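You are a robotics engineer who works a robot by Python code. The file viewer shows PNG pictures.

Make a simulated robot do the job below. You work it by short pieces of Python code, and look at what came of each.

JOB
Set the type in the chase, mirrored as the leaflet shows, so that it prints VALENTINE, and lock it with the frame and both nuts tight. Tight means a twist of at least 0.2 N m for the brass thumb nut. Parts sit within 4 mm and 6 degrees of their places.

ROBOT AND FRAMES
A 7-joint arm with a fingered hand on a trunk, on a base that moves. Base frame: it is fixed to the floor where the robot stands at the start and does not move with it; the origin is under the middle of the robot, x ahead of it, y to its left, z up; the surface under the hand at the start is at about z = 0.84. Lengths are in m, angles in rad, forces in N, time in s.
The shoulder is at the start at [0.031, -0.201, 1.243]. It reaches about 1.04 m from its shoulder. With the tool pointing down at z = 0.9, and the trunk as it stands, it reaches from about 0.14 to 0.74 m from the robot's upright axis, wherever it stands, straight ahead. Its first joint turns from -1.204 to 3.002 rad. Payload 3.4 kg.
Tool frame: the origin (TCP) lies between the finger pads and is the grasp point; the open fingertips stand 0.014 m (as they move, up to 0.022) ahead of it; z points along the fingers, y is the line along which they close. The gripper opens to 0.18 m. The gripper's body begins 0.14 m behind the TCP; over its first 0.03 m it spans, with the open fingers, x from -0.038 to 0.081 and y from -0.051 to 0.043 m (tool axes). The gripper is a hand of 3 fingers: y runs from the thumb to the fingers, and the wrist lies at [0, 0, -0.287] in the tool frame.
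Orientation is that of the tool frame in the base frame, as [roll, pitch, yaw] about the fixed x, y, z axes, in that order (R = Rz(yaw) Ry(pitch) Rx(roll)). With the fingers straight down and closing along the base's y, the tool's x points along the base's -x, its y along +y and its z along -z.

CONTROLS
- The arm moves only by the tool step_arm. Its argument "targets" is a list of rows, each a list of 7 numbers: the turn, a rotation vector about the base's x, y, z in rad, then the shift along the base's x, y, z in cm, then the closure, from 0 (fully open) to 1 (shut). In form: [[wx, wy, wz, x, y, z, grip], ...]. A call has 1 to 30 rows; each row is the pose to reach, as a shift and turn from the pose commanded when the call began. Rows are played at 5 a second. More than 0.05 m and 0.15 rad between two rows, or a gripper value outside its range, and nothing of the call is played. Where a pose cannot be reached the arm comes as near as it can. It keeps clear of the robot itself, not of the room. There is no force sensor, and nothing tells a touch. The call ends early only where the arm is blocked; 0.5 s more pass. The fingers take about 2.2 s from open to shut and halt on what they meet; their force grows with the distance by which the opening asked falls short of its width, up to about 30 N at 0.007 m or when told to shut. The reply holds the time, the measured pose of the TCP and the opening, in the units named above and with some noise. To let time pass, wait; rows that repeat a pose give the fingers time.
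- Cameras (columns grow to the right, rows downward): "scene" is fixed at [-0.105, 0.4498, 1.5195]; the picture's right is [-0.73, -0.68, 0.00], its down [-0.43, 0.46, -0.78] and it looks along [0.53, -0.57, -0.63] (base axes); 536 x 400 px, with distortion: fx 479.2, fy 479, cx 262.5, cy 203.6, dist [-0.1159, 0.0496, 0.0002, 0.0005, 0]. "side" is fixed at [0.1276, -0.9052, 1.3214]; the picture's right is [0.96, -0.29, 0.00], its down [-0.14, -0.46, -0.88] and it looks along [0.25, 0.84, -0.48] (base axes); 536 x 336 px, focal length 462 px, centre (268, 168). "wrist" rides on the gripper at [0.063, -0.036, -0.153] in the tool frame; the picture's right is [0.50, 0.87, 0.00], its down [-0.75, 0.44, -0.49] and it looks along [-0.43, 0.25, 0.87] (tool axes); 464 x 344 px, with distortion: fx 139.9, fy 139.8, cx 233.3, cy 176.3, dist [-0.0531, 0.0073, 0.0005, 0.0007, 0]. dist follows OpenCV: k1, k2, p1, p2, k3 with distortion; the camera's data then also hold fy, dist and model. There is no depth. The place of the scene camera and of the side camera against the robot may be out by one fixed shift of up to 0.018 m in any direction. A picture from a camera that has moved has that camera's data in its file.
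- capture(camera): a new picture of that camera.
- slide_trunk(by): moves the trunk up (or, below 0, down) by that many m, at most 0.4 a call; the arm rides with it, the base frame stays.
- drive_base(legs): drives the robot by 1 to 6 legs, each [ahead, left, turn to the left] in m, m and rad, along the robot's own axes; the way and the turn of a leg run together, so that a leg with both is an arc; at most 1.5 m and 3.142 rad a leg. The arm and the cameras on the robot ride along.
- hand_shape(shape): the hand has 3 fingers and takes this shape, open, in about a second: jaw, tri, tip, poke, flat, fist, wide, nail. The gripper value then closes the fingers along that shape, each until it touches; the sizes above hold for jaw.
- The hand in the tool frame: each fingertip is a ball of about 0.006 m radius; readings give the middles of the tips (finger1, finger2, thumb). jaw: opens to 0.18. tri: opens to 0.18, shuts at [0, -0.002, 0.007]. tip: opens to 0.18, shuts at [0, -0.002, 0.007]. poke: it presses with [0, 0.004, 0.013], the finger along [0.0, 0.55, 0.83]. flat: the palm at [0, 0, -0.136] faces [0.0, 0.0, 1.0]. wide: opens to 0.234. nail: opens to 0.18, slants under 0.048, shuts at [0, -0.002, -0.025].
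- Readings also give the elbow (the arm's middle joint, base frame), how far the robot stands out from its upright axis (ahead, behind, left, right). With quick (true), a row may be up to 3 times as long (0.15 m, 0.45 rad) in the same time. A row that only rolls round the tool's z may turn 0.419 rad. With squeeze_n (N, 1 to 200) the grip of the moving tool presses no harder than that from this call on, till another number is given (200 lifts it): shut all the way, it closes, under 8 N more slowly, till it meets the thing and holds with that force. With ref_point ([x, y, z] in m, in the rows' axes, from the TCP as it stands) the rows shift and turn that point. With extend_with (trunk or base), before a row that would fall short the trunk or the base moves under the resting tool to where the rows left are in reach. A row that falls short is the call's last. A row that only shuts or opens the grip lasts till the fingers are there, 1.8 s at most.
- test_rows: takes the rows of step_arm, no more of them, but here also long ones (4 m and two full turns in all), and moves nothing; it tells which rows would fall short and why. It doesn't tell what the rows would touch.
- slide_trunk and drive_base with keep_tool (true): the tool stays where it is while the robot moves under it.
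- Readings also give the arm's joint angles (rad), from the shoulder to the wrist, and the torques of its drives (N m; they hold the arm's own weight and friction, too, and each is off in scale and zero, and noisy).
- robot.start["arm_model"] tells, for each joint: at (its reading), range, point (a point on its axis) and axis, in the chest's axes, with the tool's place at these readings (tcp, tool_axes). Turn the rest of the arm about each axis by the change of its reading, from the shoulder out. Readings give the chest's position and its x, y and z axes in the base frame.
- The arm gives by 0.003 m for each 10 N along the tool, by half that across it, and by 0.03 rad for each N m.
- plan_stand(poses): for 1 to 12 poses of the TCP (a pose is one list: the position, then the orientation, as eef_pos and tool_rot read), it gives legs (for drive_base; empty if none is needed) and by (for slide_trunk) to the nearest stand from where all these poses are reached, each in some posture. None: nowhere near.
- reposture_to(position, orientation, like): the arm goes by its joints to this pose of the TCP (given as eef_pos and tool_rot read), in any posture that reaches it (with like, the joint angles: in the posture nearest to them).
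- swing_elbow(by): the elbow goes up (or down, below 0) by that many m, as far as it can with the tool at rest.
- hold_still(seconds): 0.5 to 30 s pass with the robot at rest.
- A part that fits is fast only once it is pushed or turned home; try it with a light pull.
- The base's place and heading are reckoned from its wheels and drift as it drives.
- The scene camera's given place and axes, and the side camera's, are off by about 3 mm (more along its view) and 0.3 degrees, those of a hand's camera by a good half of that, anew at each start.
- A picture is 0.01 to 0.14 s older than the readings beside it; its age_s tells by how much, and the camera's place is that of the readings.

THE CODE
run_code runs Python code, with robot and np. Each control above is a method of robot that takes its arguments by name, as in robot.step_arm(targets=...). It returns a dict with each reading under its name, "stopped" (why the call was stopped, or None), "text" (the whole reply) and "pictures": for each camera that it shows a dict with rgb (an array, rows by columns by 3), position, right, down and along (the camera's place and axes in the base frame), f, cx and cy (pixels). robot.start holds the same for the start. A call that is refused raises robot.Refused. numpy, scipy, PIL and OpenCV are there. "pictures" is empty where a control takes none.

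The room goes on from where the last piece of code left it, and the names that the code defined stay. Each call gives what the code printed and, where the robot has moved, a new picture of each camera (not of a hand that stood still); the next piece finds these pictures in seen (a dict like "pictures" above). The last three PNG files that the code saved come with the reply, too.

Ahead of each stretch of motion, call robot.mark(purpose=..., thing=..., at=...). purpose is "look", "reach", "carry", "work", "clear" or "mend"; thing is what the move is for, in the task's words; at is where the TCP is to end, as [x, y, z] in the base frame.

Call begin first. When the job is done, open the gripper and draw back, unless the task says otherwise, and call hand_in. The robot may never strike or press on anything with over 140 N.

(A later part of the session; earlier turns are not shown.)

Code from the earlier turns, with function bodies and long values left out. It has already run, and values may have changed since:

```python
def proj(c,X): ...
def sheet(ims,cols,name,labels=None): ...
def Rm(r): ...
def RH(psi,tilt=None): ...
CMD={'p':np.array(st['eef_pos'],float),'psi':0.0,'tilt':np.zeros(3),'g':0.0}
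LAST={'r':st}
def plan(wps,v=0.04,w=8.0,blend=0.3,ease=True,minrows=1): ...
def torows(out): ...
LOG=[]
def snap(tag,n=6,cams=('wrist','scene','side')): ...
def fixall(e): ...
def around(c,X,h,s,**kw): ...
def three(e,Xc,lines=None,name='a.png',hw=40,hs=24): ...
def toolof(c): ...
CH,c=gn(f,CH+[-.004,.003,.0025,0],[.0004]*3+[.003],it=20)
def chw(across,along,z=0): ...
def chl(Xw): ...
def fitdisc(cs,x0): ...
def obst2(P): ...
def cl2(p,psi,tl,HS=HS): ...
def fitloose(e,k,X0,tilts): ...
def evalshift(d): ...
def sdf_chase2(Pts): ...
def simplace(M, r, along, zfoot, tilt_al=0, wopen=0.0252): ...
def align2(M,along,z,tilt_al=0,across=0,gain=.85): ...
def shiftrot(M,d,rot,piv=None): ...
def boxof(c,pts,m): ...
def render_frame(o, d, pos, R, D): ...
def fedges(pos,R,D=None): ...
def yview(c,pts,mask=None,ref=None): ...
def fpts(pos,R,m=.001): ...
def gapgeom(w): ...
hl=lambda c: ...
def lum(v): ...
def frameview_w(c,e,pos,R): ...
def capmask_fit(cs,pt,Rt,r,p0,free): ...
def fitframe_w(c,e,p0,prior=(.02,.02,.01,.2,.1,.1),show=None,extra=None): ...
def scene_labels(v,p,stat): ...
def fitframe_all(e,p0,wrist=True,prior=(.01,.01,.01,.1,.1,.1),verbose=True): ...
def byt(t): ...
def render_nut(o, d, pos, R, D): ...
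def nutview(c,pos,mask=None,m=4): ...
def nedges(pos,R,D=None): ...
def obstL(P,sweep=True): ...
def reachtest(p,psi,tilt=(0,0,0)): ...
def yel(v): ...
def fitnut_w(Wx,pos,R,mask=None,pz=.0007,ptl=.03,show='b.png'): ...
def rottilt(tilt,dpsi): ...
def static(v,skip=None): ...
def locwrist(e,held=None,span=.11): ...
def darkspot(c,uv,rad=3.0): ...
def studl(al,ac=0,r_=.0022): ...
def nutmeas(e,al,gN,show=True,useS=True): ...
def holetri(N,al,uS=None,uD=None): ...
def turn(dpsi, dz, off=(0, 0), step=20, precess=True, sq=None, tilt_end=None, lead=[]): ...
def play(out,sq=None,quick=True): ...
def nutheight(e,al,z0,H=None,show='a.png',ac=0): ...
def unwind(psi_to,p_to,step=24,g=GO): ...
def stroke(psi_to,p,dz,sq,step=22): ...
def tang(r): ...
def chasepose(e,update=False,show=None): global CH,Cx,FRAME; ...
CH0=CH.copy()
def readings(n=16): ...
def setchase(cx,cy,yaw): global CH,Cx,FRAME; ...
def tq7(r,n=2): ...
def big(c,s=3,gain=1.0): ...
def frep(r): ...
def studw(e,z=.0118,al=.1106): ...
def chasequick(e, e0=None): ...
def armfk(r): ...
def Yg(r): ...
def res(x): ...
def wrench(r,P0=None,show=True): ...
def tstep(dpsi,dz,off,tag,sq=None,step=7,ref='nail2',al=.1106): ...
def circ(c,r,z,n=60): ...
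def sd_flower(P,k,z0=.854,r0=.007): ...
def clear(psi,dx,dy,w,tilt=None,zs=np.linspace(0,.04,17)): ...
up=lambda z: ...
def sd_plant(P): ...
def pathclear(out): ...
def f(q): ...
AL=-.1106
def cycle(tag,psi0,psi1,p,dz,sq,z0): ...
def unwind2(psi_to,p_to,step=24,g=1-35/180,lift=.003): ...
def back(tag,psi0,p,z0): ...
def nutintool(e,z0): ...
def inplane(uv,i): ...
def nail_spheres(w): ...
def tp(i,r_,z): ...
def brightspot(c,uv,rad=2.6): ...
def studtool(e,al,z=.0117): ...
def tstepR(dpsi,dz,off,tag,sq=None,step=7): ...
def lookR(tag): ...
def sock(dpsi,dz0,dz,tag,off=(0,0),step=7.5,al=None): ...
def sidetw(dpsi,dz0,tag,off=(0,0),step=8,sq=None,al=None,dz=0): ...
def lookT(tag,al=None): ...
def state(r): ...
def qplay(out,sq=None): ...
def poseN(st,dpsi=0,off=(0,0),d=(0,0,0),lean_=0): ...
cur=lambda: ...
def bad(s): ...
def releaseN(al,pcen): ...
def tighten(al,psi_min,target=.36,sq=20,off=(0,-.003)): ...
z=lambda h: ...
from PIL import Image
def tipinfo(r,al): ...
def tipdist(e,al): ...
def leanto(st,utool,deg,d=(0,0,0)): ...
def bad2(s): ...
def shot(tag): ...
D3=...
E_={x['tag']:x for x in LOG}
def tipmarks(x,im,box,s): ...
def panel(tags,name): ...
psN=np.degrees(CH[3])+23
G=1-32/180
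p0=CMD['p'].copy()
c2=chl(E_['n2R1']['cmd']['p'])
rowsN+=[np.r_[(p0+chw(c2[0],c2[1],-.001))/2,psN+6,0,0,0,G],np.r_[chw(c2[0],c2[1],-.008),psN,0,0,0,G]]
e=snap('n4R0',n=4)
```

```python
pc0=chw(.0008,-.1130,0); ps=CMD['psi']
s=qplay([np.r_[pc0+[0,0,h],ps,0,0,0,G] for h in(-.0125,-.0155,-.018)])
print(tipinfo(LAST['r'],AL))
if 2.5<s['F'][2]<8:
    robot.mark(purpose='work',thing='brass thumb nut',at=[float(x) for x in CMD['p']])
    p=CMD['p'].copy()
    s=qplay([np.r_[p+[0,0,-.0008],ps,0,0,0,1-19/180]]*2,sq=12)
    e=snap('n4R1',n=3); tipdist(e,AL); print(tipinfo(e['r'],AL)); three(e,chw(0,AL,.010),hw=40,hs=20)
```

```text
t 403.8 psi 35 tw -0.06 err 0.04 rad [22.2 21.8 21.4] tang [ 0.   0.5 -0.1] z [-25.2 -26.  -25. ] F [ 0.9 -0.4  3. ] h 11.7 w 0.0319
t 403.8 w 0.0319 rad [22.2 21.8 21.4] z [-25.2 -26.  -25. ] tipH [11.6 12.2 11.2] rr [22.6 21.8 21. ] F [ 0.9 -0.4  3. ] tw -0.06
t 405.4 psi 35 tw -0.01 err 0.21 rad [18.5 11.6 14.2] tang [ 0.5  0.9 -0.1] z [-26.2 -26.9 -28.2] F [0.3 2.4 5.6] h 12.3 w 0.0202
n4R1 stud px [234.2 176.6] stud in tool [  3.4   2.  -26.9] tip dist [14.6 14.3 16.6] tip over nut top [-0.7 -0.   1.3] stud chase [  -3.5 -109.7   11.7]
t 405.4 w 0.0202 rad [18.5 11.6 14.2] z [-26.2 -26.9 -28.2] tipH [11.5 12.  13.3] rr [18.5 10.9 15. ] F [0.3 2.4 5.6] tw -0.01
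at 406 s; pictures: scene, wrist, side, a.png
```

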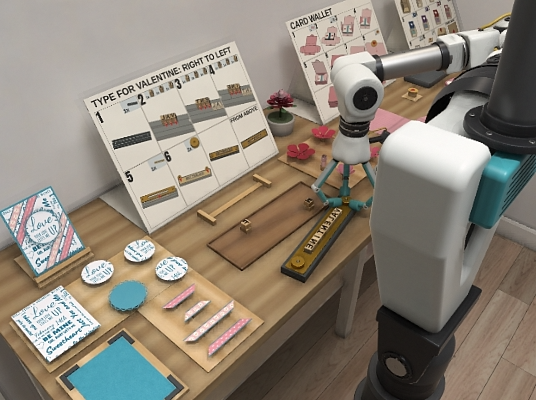

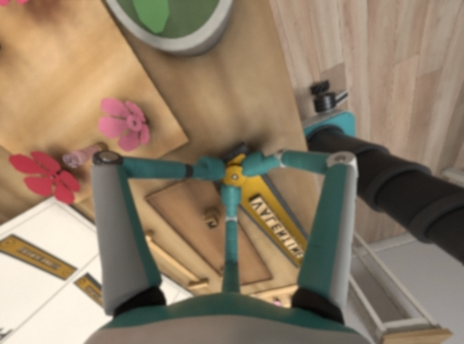

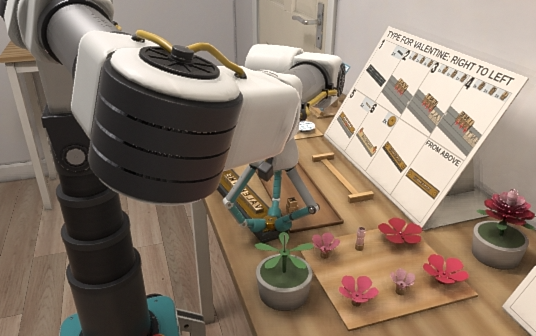

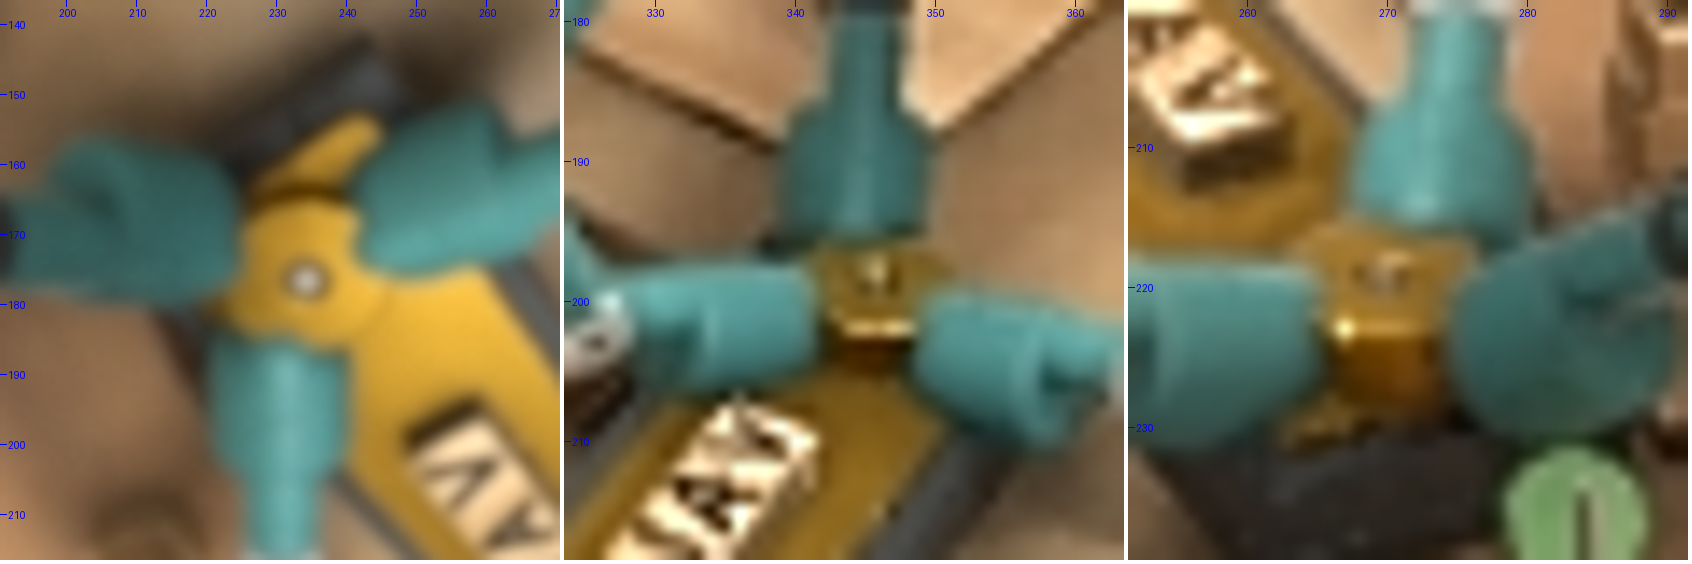

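```python
pcen=CMD['p']+RH(CMD['psi'])@np.array([.0034,.002,0]); off=(.003,-.0005); hist3=[]; shots=[]
robot.mark(purpose='work',thing='brass thumb nut',at=[float(x) for x in CMD['p']])
st=cur(); st[7]=1-15.5/180
k1=poseN(st,lean_=2.5,d=(0,0,-.0008)); k2=poseN(k1,-6,off); k3=poseN(k2,-6,off)
def bad3(s): return s['rad'].mean()<11.8 or s['z'].min()<-31.5
s=qplay([k1,k2,k3],sq=18); hist3.append(s); shots.append(shot('n4T0'))
psi_min=np.degrees(CH[3])-24
while not bad3(s) and s['tw']<.45 and CMD['psi']-8>=psi_min:
    F=RH(CMD['psi'])@np.r_[s['F'][:2],0]; n=np.linalg.norm(F); sh=-F/n*max(0,n-3)*.00022 if n>3 else np.zeros(3)
    k1=poseN(cur(),-4,off,d=sh*.5); k2=poseN(k1,-4,off,d=sh*.5); s=qplay([k1,k2]); hist3.append(s); shots.append(shot('n4T%d'%len(shots)))
robot.mark(purpose='clear',thing='brass thumb nut',at=[float(x) for x in pcen+[0,0,.024]])
releaseN(AL,pcen)
for x in shots:
    try: tipdist(x,AL)
    except Exception as ex: print(ex)
box=(200,145,266,211); S=Image.new('RGB',(396*3,396*2))
for i,x in enumerate(shots[:6]):
    im=Image.fromarray(np.clip(np.asarray(x['wrist']['rgb']),0,255).astype(np.uint8)).crop(box).resize((396,396),Image.BICUBIC); S.paste(tipmarks(x,im,box,6),(396*(i%3),396*(i//3)))
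S.save('/tmp/a.png')
```

```text
t 406.8 psi 23 tw 0.12 err 0.41 rad [18.8 13.3 13.1] tang [-0.1 -0.8 -0.8] z [-26.6 -25.7 -28.5] F [1.3 2.  6.7] h 11.9 w 0.0205
t 407.7 psi 15 tw 0.05 err 0.62 rad [19.7 13.3 13.1] tang [-1.  -0.8 -0.8] z [-26.2 -25.7 -28.5] F [-0.4  1.7  9.2] h 13.0 w 0.0212
t 408.5 psi 7 tw 0.23 err 0.60 rad [20.9 13.3 14.1] tang [-3.2 -0.8  0.7] z [-25.9 -25.7 -28.3] F [1.1 1.4 9.2] h 13.0 w 0.0213
t 409.3 psi -1 tw 0.31 err 0.92 rad [21.2 11.9 14. ] tang [-4.4 -1.3 -0.1] z [-26.4 -26.2 -26.7] F [1.5 1.6 8.5] h 11.6 w 0.0213
t 410.3 psi -9 tw 0.18 err 0.54 rad [20.6 13.  14. ] tang [-6.5 -2.  -0.1] z [-26.9 -26.3 -26.7] F [0.7 2.3 6.8] h 11.4 w 0.021
t 411.5 psi -9 tw 0.03 err -0.03 rad [24.5 23.5 23.5] tang [-0.8 -0.4 -0.6] z [-24.9 -24.6 -24.8] F [-0.1 -0.2 -1.9] h 30.7 w 0.035
n4T0 stud px [235.3 176.6] stud in tool [  4.4   2.8 -27.5] tip dist [13.6 16.2 16.7] tip over nut top [-0.9 -1.8  1. ] stud chase [  -3.1 -109.7   11.7]
n4T1 stud px [235.6 175.9] stud in tool [  5.1   2.7 -27.2] tip dist [14.  16.8 16.9] tip over nut top [-1.  -1.5  1.3] stud chase [  -2.9 -109.6   11.7]
n4T2 stud px [235.6 175.3] stud in tool [  5.9   2.2 -27.6] tip dist [14.9 17.7 17.1] tip over nut top [-1.7 -1.9  0.7] stud chase [  -4.7 -108.9   11.7]
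n4T3 stud px [235.5 175.2] stud in tool [  5.6   2.3 -26.9] tip dist [15.7 15.9 17.3] tip over nut top [-0.5 -0.7 -0.2] stud chase [  -3.9 -108.7   11.7]
n4T4 stud px [235.6 175. ] stud in tool [  6.5   1.9 -28. ] tip dist [14.9 17.9 17.2] tip over nut top [-1.1 -1.7 -1.3] stud chase [  -4.  -109.8   11.7]
at 411 s; pictures: scene, wrist, side, a.png
```

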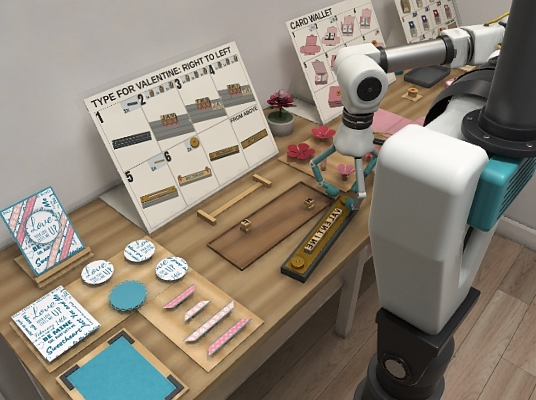

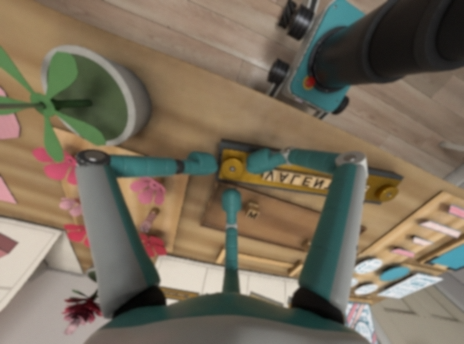

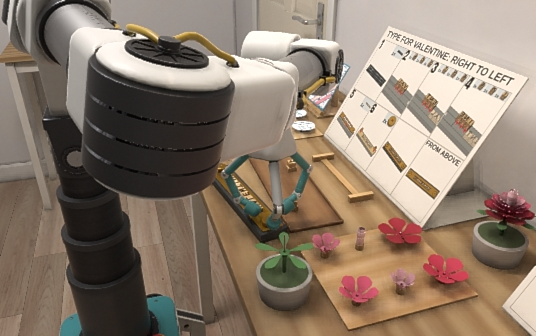

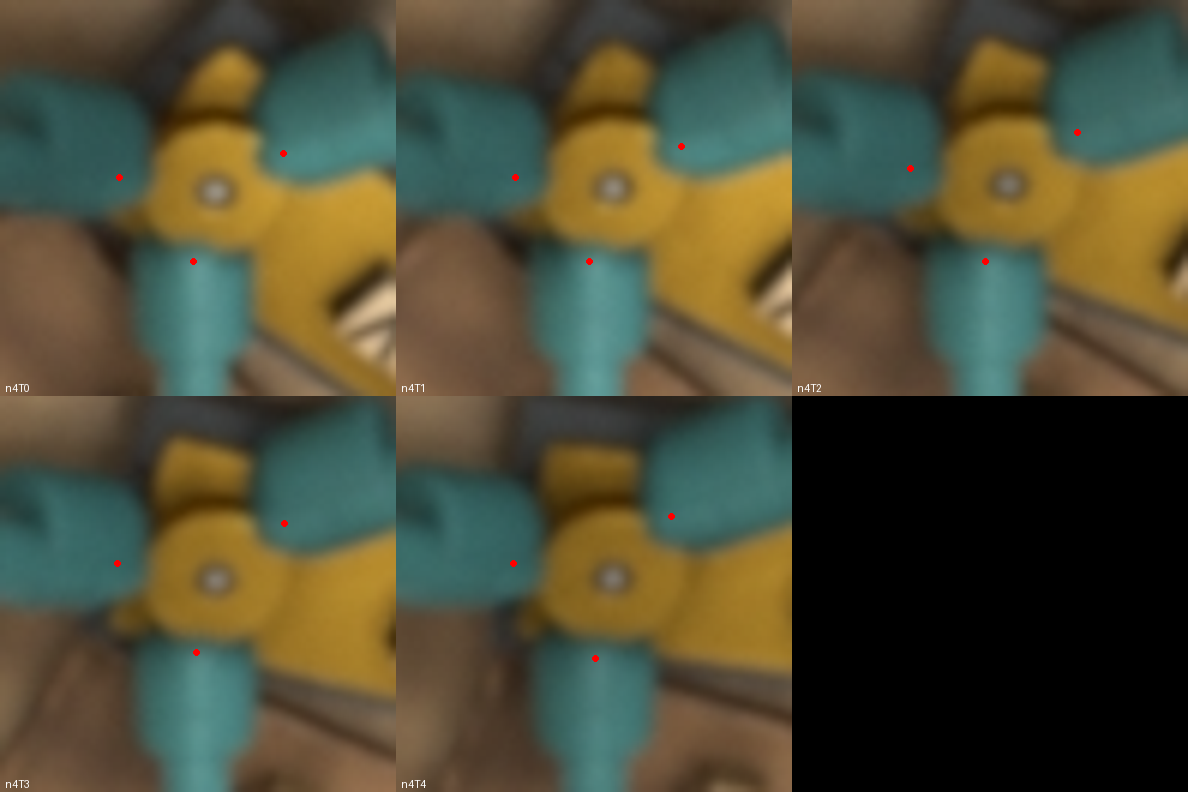

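```python
e=snap('n4off',n=6); chasepose(e,update=True); print(CH,np.degrees(CH[3]),CH0)
for t in ('nailL1','nailL2','nailL3','nailL4','nailL5','nailL6','nailL7'):
    x=E_[t]; print(t,'cmd-read',((x['cmd']['p']-np.array(x['r']['eef_pos']))*1e3).round(1),'cmd z %.1f'%((x['cmd']['p'][2]-CH[2])*1e3),x['cmd']['tilt'].round(1))
three(e,chw(0,.1106,.010),hw=30,hs=24)
```

```text
chase: left stud [-0.1  2.3] right stud [-5.2  2.3] yaw -1.34 17.3
[ 0.2937 -0.1637  0.8562  0.1881] 10.778795518167328 [ 0.2722 -0.1689  0.8562  0.1448]
nailL1 cmd-read [ 0.8 -1.7 -1.2] cmd z -12.1 [0. 0. 0.]
nailL2 cmd-read [ 0.1 -1.1 -1.4] cmd z -15.1 [0. 0. 0.]
nailL3 cmd-read [ 2.  -0.1 -3. ] cmd z -17.1 [0. 0. 0.]
nailL4 cmd-read [ 0.5 -2.5 -0.9] cmd z -16.3 [0. 0. 0.]
nailL5 cmd-read [ 0.9 -1.1 -0.7] cmd z -16.3 [0. 0. 0.]
nailL6 cmd-read [-1.6 -2.4 -3.7] cmd z -19.3 [0. 0. 0.]
nailL7 cmd-read [-1.1 -3.4 -2.3] cmd z -19.3 [0. 0. 0.]
at 411 s; pictures: a.png
```

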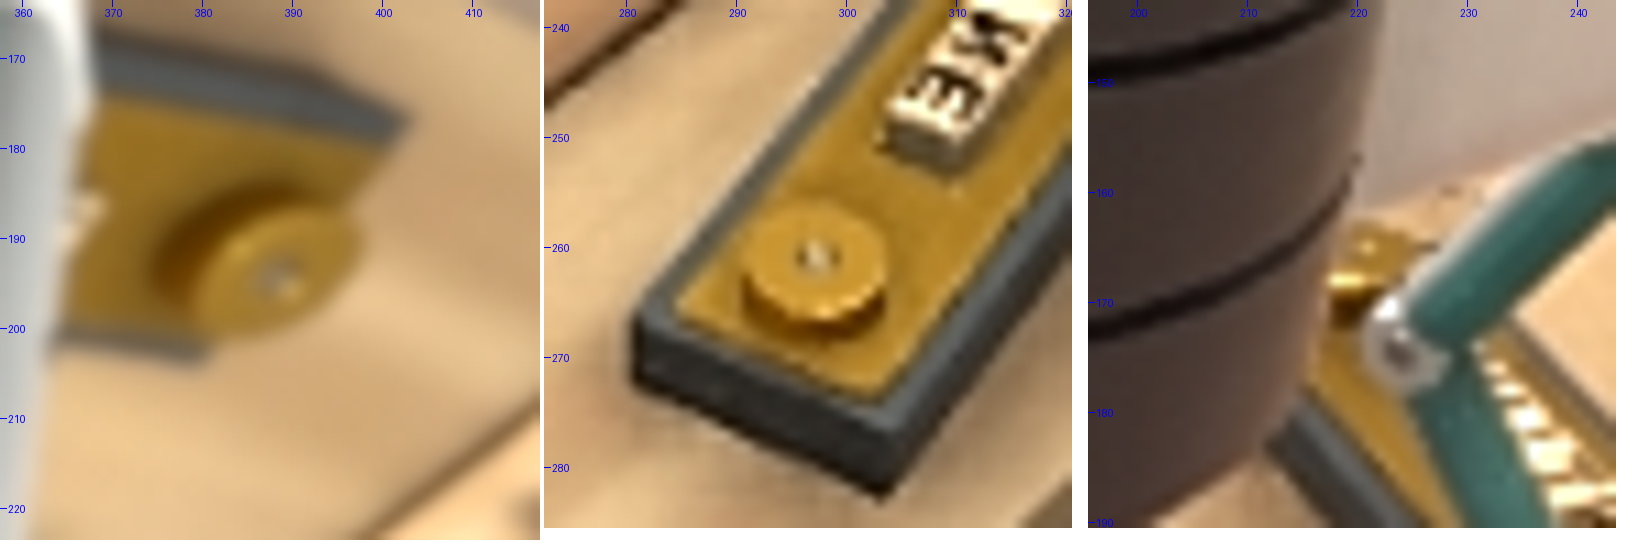

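```python
ALL=.1106; psL=np.degrees(CH[3])+203; G=1-32/180
wps=[dict(p=chw(0,-.085,.02),psi=22.),dict(p=chw(.001,.1086,.018),psi=psL-16,g=G),dict(p=chw(.001,.1086,-.0105),psi=psL,v=.012)]
out=plan(wps,v=.03,w=14.)
print(len(out)); 
mn=1
for k in out:
    P,Rr=nail_spheres(.034); Pw=k[:3]+P@RH(k[3],k[4:7]).T; mn=min(mn,(sd_plant(Pw)-Rr).min())
print('plant clearance',mn)
print(robot.test_rows(targets=torows(out))['text'])
print(np.array([np.r_[chl(k[:3])*1e3,k[3]] for k in out]).round(0))
```

```text
19
plant clearance 0.025310231169275686
every row is in reach
fingertips at the last pose, as now bent (base frame): [[0.297, -0.054, 0.872], [0.262, -0.077, 0.872], [0.259, -0.036, 0.872]]
[[   2. -111.    6.   -4.]
 [   1.  -99.   13.    8.]
 [   0.  -85.   18.   21.]
 [   0.  -71.   20.   35.]
 [   0.  -55.   20.   49.]
 [   0.  -40.   20.   63.]
 [   0.  -25.   19.   77.]
 [   0.  -10.   19.   90.]
 [   0.    6.   19.  104.]
 [   1.   21.   19.  118.]
 [   1.   36.   19.  132.]
 [   1.   51.   19.  146.]
 [   1.   66.   18.  159.]
 [   1.   82.   18.  173.]
 [   1.   97.   18.  187.]
 [   1.  107.   14.  198.]
 [   1.  109.    4.  206.]
 [   1.  109.   -7.  212.]
 [   1.  109.  -10.  214.]]
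at 411 s; pictures: scene, wrist, side
```

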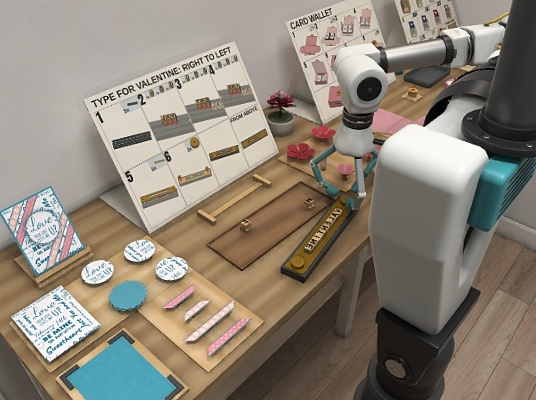

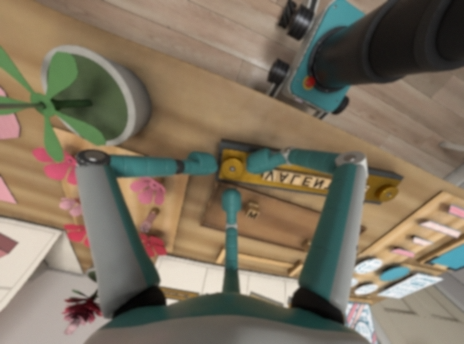

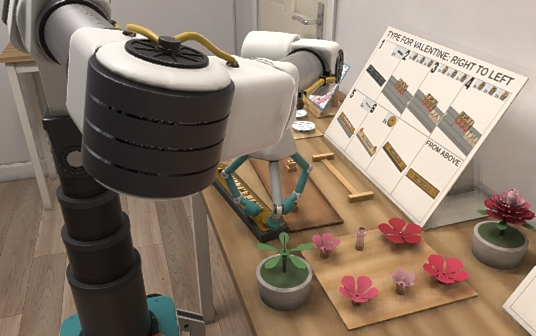

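```python
wps[-1]=dict(p=chw(.001,.1086,-.007),psi=psL,v=.012)
out=plan(wps,v=.03,w=14.)
robot.mark(purpose='reach',thing='brass thumb nut',at=[float(x) for x in chw(.001,.1086,-.017)])
r=play(out)
e=snap('n5L0',n=4); tipdist(e,ALL); dS=studtool(e,ALL); print(tipinfo(e['r'],ALL)); print('cmd',chl(CMD['p'])*1e3,'read',chl(r['eef_pos'])*1e3); three(e,chw(0,ALL,.010),hw=40,hs=20)
```

```text
t 415.7 stopped None pos [0.2741, -0.0553, 0.8521] err mm [-0.3  1.5  2.9] rot err deg [0.08 0.05 0.2 ] w 0.0332 q [1.401, 0.616, -1.679, 2.313, -1.852, 1.524, -0.45]
n5L0 stud px [231.  174.1] stud in tool [ -0.5   0.2 -16.8] tip dist [22.4 22.6 22.9] tip over nut top [7.6 8.  7.9] stud chase [ -0.6 110.3  11.7]
   stud px [231.  174.1] from tool axis: chase axes [-0.3 -0.4 16.8] tool axes [ -0.5   0.2 -16.8]
t 415.7 w 0.0332 rad [22.1 23.2 22.7] z [-24.4 -24.8 -24.7] tipH [20.2 20.6 20.6] rr [23.2 23.  21.8] F [ 0.   0.1 -0.5] tw -0.01
cmd [  1.  108.6  -7. ] read [  1.0233 110.1129  -4.1485]
at 416 s; pictures: scene, wrist, side, a.png
```

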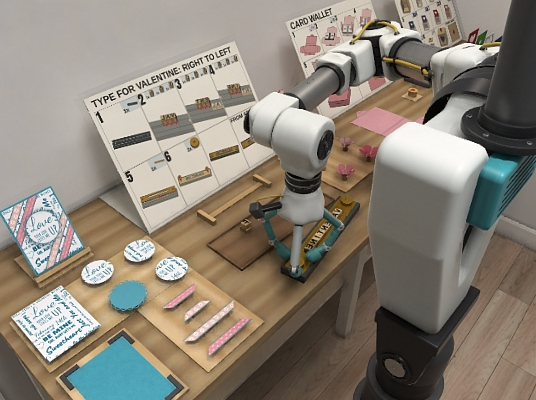

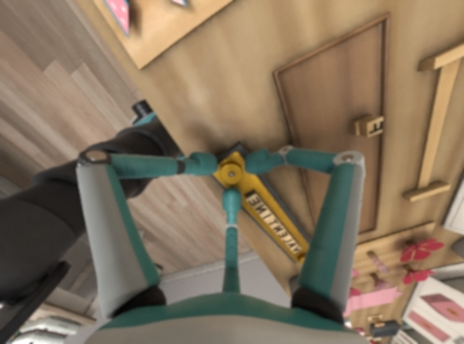

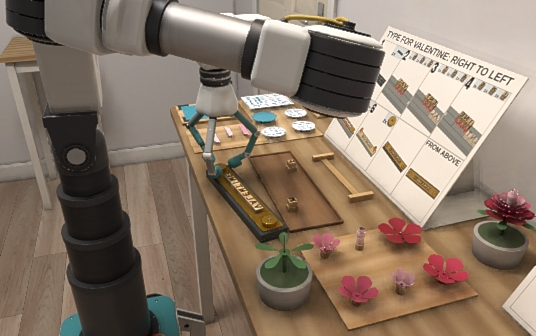

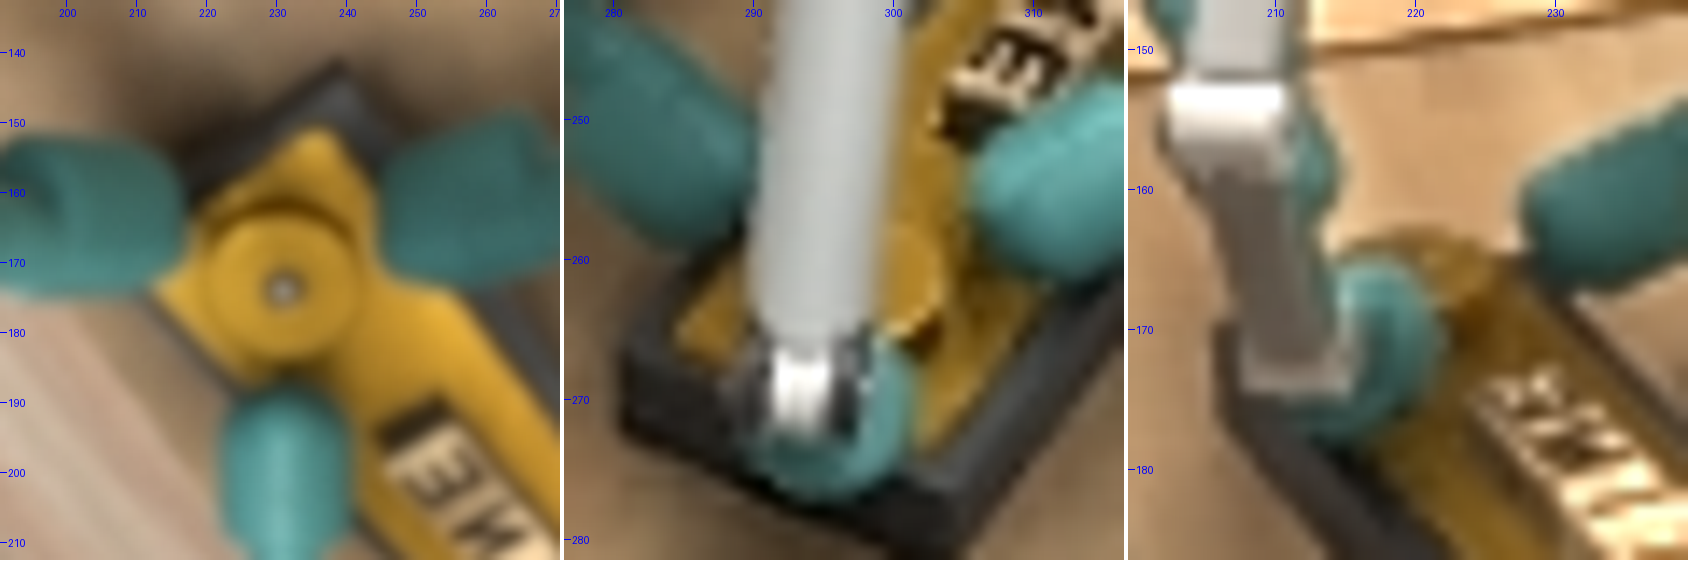

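```python
pc0=chw(.0008,.1083,0); ps=CMD['psi']
s=qplay([np.r_[pc0+[0,0,h],ps,0,0,0,G] for h in(-.011,-.0145,-.0165)])
print(tipinfo(LAST['r'],ALL))
if s['F'][2]<6 and 10.3<s['h']<12.8:
    robot.mark(purpose='work',thing='brass thumb nut',at=[float(x) for x in CMD['p']])
    p=CMD['p'].copy()
    s=qplay([np.r_[p+[0,0,-.0003],ps,0,0,0,1-19/180]]*2,sq=12)
    e=snap('n5L1',n=3); tipdist(e,ALL); print(tipinfo(e['r'],ALL)); three(e,chw(0,ALL,.010),hw=40,hs=20)
```

```text
t 416.5 psi 214 tw 0.02 err 0.08 rad [22.1 23.2 22.7] tang [ 0.1  0.1 -0.1] z [-24.4 -24.8 -24.7] F [-0.  -0.5  3.2] h 10.3 w 0.0332
t 416.5 w 0.0332 rad [22.1 23.2 22.7] z [-24.4 -24.8 -24.7] tipH [10.  10.4 10.4] rr [23.9 23.2 21. ] F [-0.  -0.5  3.2] tw 0.02
at 417 s; pictures: scene, wrist, side
```

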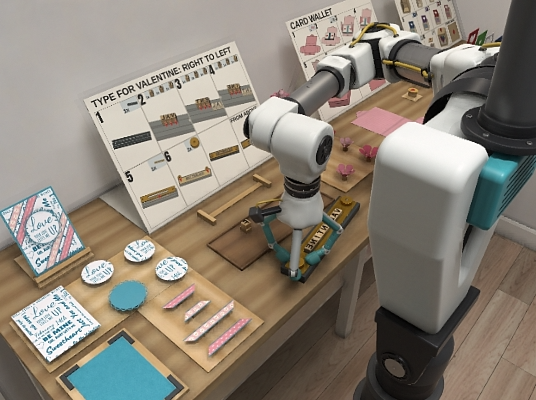

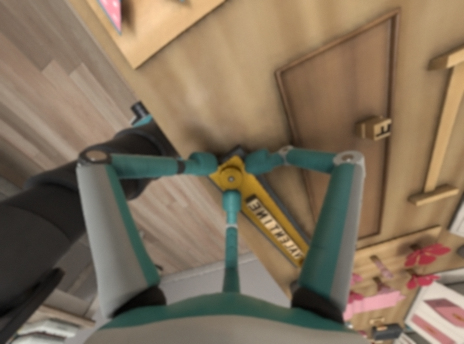

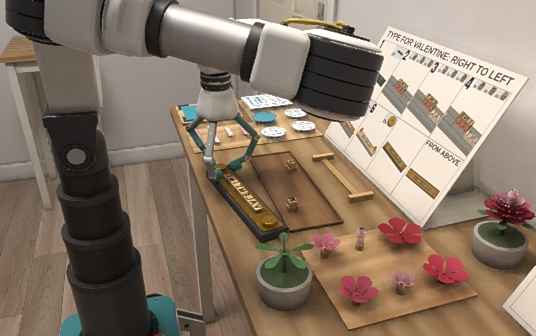

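```python
robot.mark(purpose='work',thing='brass thumb nut',at=[float(x) for x in CMD['p']])
k=poseN(cur(),lean_=-1.2,d=(0,0,-.0004)); k[7]=1-19/180
s=qplay([k,k],sq=12)
e=snap('n5L1',n=3); tipdist(e,ALL); print(tipinfo(e['r'],ALL)); three(e,chw(0,ALL,.010),hw=40,hs=20)
```

```text
t 417.5 psi 214 tw 0.12 err 0.14 rad [16.  17.5 15.4] tang [-0.   0.4 -0.2] z [-25.7 -25.6 -27.3] F [-0.9 -1.3  3.2] h 11.5 w 0.0223
n5L1 stud px [230.6 179. ] stud in tool [ -1.1   0.1 -26.6] tip dist [16.9 16.5 15.6] tip over nut top [-0.9 -1.   0.7] stud chase [ -0.6 111.4  11.7]
t 417.5 w 0.0223 rad [16.  17.5 15.4] z [-25.7 -25.6 -27.3] tipH [10.8 10.6 12.9] rr [17.6 17.8 13.6] F [-0.9 -1.3  3.2] tw 0.12
at 417 s; pictures: scene, wrist, side, a.png
```

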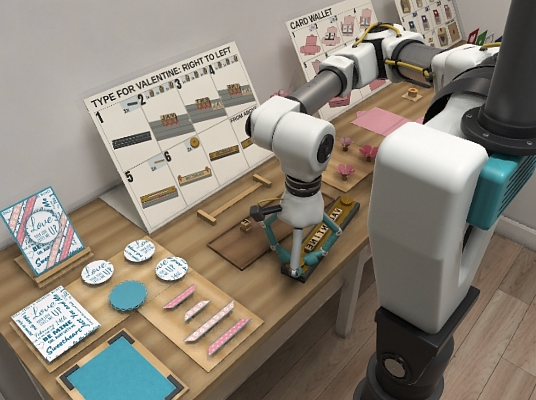

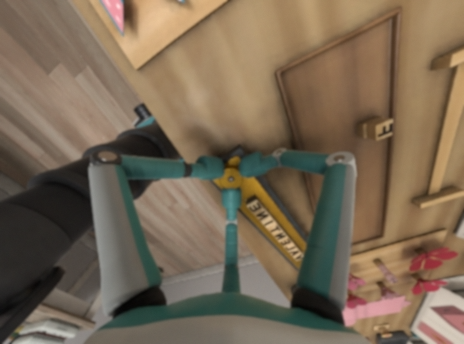

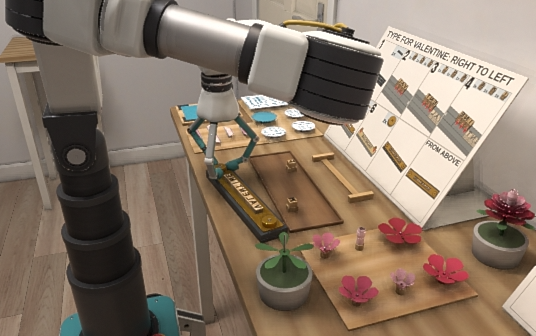

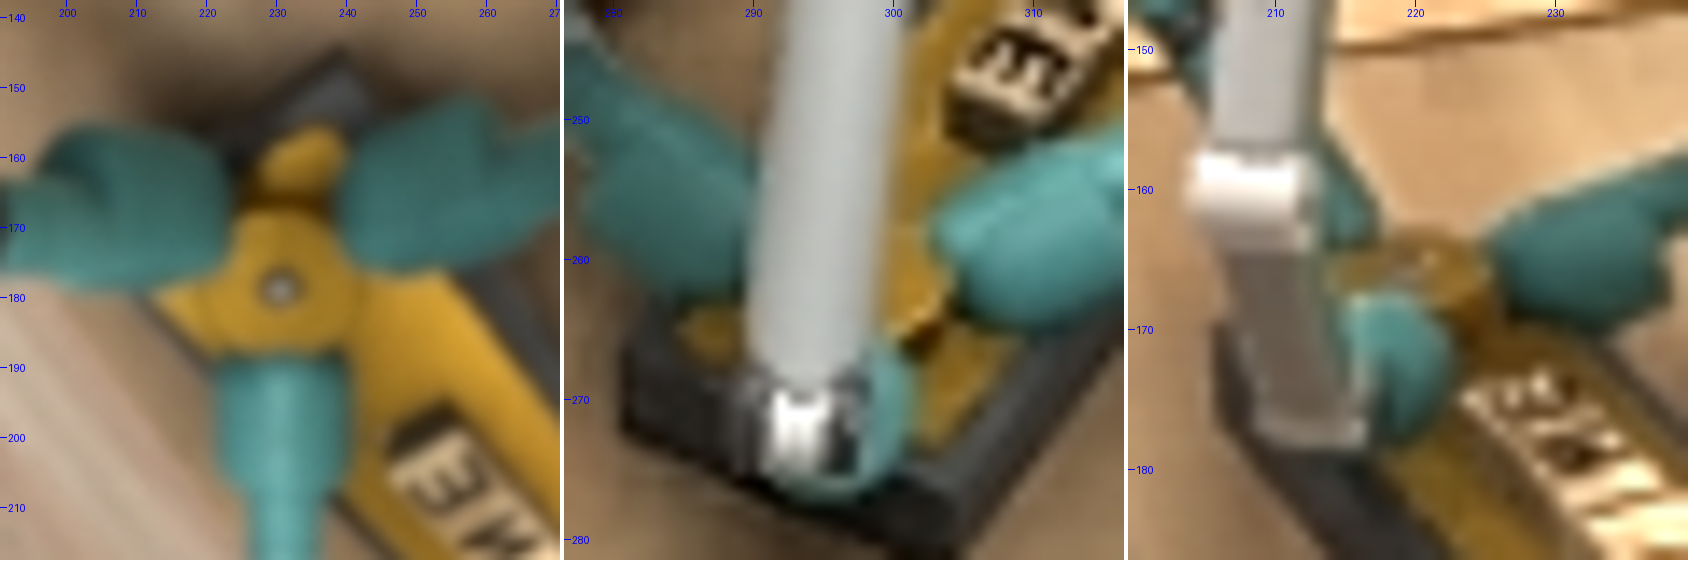

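```python
pcen=CMD['p'].copy(); off=(-.0008,-.002); hist4=[]; shots=[]
st=cur(); st[7]=1-15.5/180
k1=poseN(st,lean_=3.2,d=(0,0,-.0008)); k2=poseN(k1,-6,off); k3=poseN(k2,-6,off)
s=qplay([k1,k2,k3],sq=20); hist4.append(s); shots.append(shot('n5T0'))
psi_min=np.degrees(CH[3])+180-24
while not bad3(s) and s['tw']<.38 and CMD['psi']-8>=psi_min:
    F=RH(CMD['psi'])@np.r_[s['F'][:2],0]; n=np.linalg.norm(F); sh=-F/n*max(0,n-3)*.00022 if n>3 else np.zeros(3)
    k1=poseN(cur(),-4,off,d=sh*.5); k2=poseN(k1,-4,off,d=sh*.5); s=qplay([k1,k2]); hist4.append(s); shots.append(shot('n5T%d'%len(shots)))
robot.mark(purpose='clear',thing='brass thumb nut',at=[float(x) for x in pcen+[0,0,.024]])
releaseN(ALL,pcen)
for x in shots:
    try: tipdist(x,ALL)
    except Exception as ex: print(ex)
box=(200,145,266,211); S=Image.new('RGB',(396*3,396*2))
for i,x in enumerate(shots[:6]):
    im=Image.fromarray(np.clip(np.asarray(x['wrist']['rgb']),0,255).astype(np.uint8)).crop(box).resize((396,396),Image.BICUBIC); S.paste(tipmarks(x,im,box,6),(396*(i%3),396*(i//3)))
S.save('/tmp/a.png')
```

```text
t 418.7 psi 202 tw 0.28 err 0.51 rad [16.1 15.6 13.8] tang [-3.3 -3.4  0.2] z [-26.6 -25.3 -28.4] F [2.1 0.1 2.4] h 11.6 w 0.0214
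t 419.7 psi 194 tw 0.41 err 0.66 rad [16.1 16.7 13.8] tang [-3.3 -5.1  0.2] z [-26.6 -26.1 -28.4] F [1.6 2.2 2.5] h 12.0 w 0.0213
t 421.1 psi 194 tw -0.02 err -0.14 rad [22.6 23.5 23.1] tang [0.3 0.2 0.1] z [-25.4 -24.  -25.4] F [-0.3  0.4 -1.3] h 31.6 w 0.0344
n5T0 stud px [231.6 177.9] stud in tool [  1.1   0.2 -27.6] tip dist [15.3 16.6 14. ] tip over nut top [-1.  -2.3  0.8] stud chase [  0.  111.8  11.7]
n5T1 stud px [231.9 178. ] stud in tool [  0.8   0.7 -26.9] tip dist [15.5 17.5 14.5] tip over nut top [-0.3 -0.8  1.5] stud chase [  0.5 110.5  11.7]
at 421 s; pictures: scene, wrist, side, a.png
```

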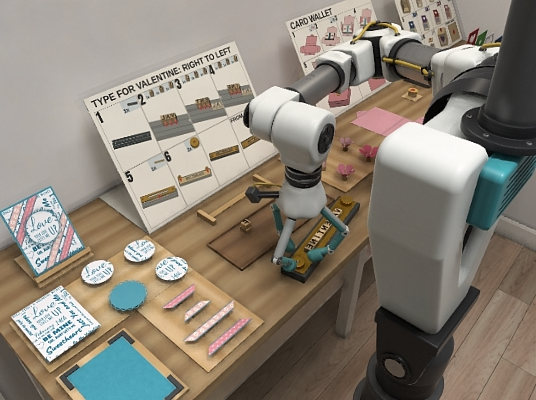

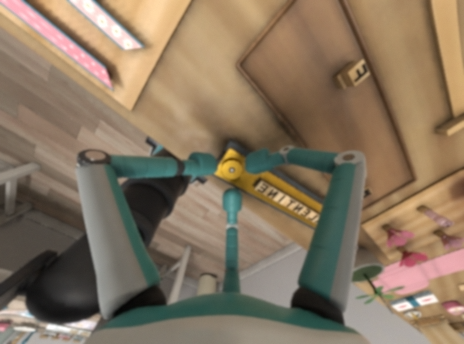

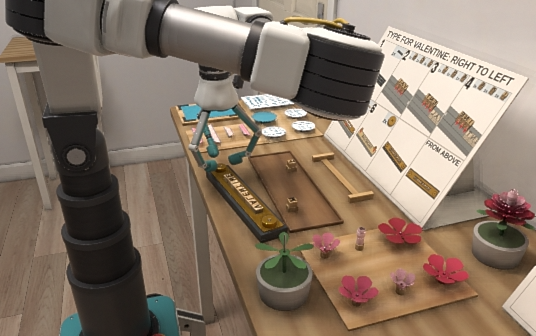

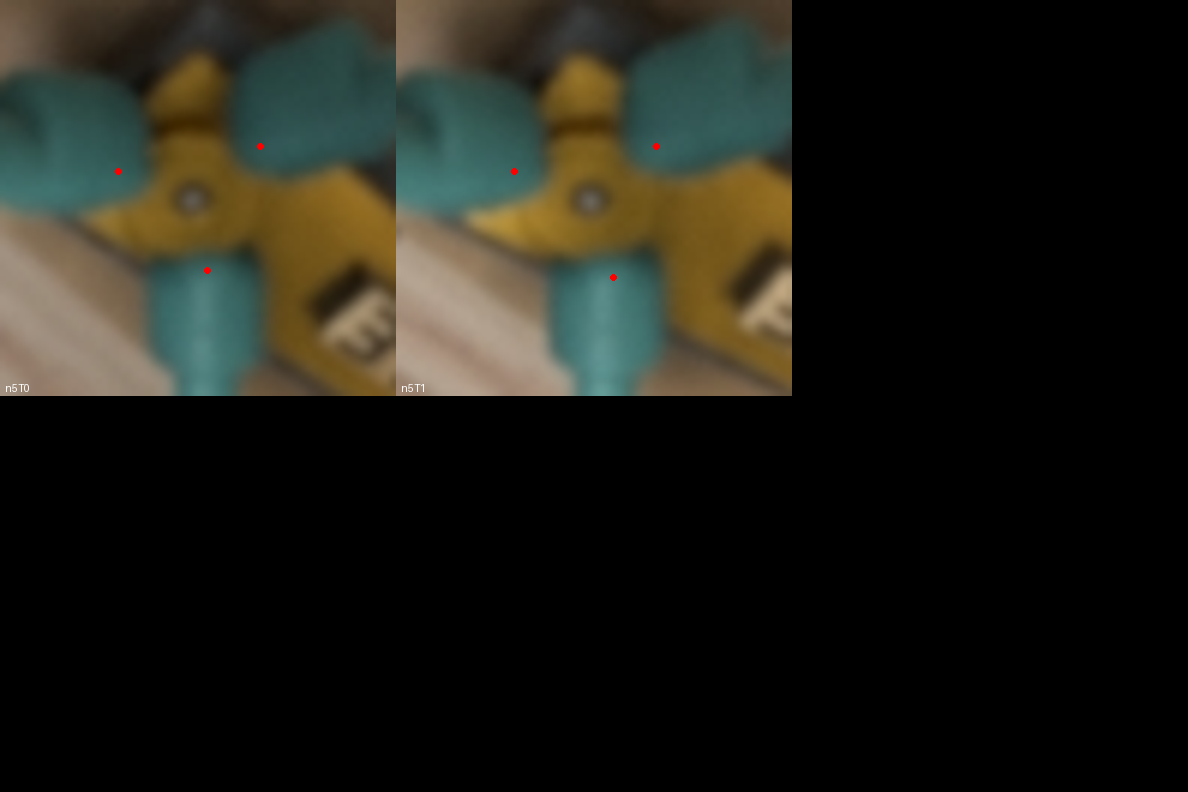

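```python
e=snap('n5off',n=6); chasepose(e,update=True); print(CH,np.degrees(CH[3]))
for t in ('turnL4','turnL5','tightL1','twL1','turnR2','turnR3','turnR4a','turnR4','rimR2','rimR3'):
    s_=state(E_[t]['r']); print(t,'tg',s_['tg'].round(1),'tw %.2f'%s_['tw'])
psR=np.degrees(CH[3])+23; G=1-32/180
wps=[dict(p=chw(0,.085,.02),psi=CMD['psi']-18),dict(p=chw(.001,-.1126,.018),psi=psR+10,g=G),dict(p=chw(.001,-.1126,-.007),psi=psR,v=.012)]
out=plan(wps,v=.02,w=14.)
mn=1
for k in out:
    P,Rr=nail_spheres(.034); Pw=k[:3]+P@RH(k[3],k[4:7]).T; mn=min(mn,(sd_plant(Pw)-Rr).min())
print(len(out),'plant clearance',mn); print(robot.test_rows(targets=torows(out))['text'])
print(np.array([np.r_[chl(k[:3])*1e3,k[3]] for k in out]).round(0))
W_,S_,D_=fixall(e)
sheet([around(S_,chw(0,AL,.01),14,20,gain=1.4),around(D_,chw(0,AL,.01),14,20,gain=1.4),around(W_,chw(0,ALL,.01),22,12,gain=1.3)],3,'a.png')
```

```text
chase: left stud [-0.3 -0.4] right stud [ 0.3 -0.4] yaw 0.15 21.3
[ 0.2937 -0.164   0.8562  0.1908] 10.933761727273763
turnL4 tg [ 1.  -0.1  0.4] tw 0.04
turnL5 tg [-2.5  1.  -0.1] tw 0.16
tightL1 tg [-4.3 -4.3  0.2] tw 0.20
twL1 tg [-0.8 -2.5  0.2] tw 0.16
turnR2 tg [-1.7  6.1  0.3] tw 0.13
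turnR3 tg [-2.9  3.2 -0.2] tw 0.15
turnR4a tg [-0.3  0.   0.7] tw 0.18
turnR4 tg [-1.3 -1.5 -0.3] tw 0.19
rimR2 tg [-0.1 -1.2  0.9] tw 0.24
rimR3 tg [3.3 0.1 0.9] tw 0.20
15 plant clearance 0.048067602372182806
every row is in reach
fingertips at the last pose, as now bent (base frame): [[0.291, -0.274, 0.876], [0.324, -0.252, 0.876], [0.327, -0.292, 0.876]]
[[   1.  104.    9.  190.]
 [   0.   88.   17.  178.]
 [   0.   69.   20.  165.]
 [   0.   49.   20.  152.]
 [   0.   29.   19.  139.]
 [   0.    9.   19.  125.]
 [   0.  -11.   19.  112.]
 [   1.  -31.   19.   99.]
 [   1.  -51.   19.   85.]
 [   1.  -71.   18.   72.]
 [   1.  -90.   18.   59.]
 [   1. -107.   16.   47.]
 [   1. -113.    7.   40.]
 [   1. -113.   -3.   35.]
 [   1. -113.   -7.   34.]]
at 421 s; pictures: scene, wrist, side, a.png
```

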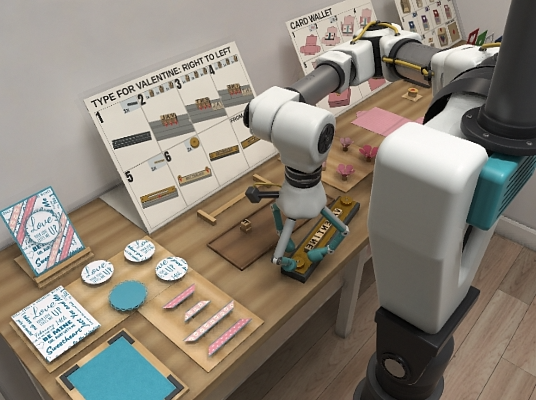

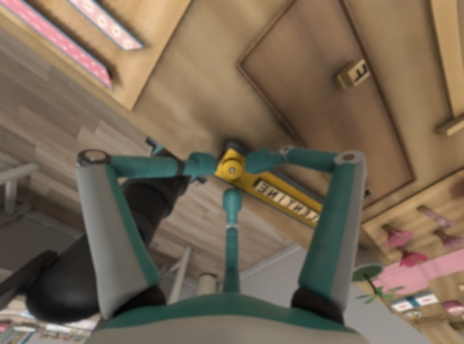

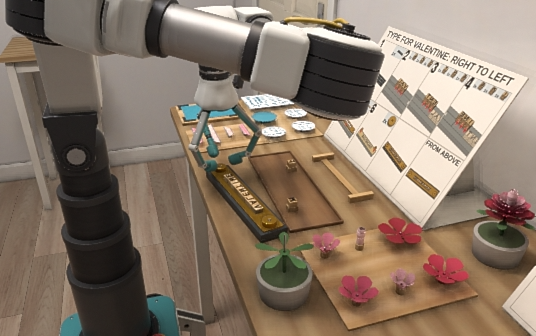

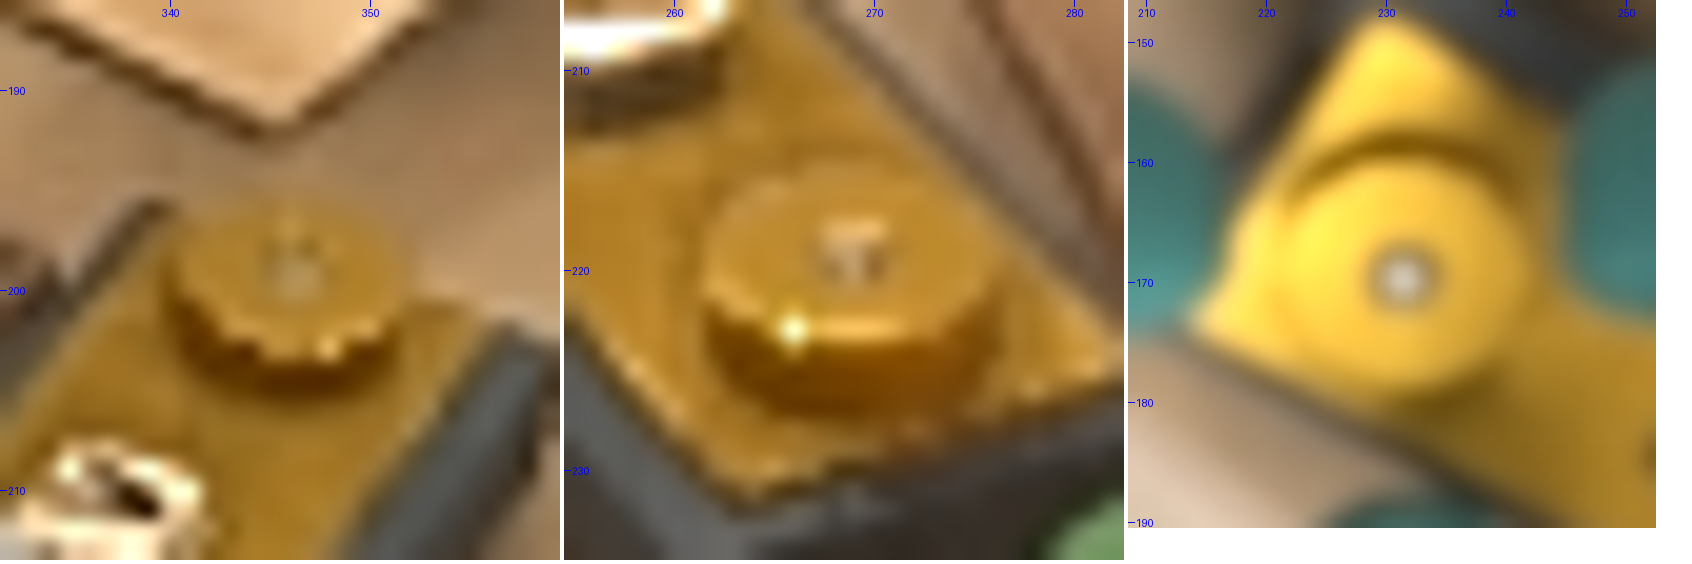

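```python
robot.mark(purpose='reach',thing='brass thumb nut',at=[float(x) for x in chw(.001,-.1126,-.017)])
r=play(out)
e=snap('n6R0',n=4); tipdist(e,AL); dS=studtool(e,AL); print(tipinfo(e['r'],AL)); print('cmd',chl(CMD['p'])*1e3,'read',chl(r['eef_pos'])*1e3); three(e,chw(0,AL,.010),hw=40,hs=20)
```

```text
t 424.5 stopped None pos [0.3151, -0.274, 0.8513] err mm [-0.9  0.4  2.1] rot err deg [0.16 0.04 0.02] w 0.0329 q [1.203, 1.367, -1.431, 2.29, -1.806, 1.431, 1.911]
n6R0 stud px [231.8 173.5] stud in tool [  0.8   0.6 -17. ] tip dist [22.3 21.9 21.9] tip over nut top [8.4 8.3 8.4] stud chase [   0.9 -110.5   11.7]
   stud px [231.8 173.5] from tool axis: chase axes [-0.9  0.2 17. ] tool axes [  0.8   0.6 -17. ]
t 424.5 w 0.0329 rad [23.2 21.5 21.3] z [-25.4 -25.3 -25.4] tipH [20.5 20.4 20.4] rr [22.9 20.4 22.7] F [-0.2 -0.2  0.3] tw 0.02
cmd [   1.  -112.6   -7. ] read [   0.1439 -112.0237   -4.9485]
at 425 s; pictures: scene, wrist, side, a.png
```

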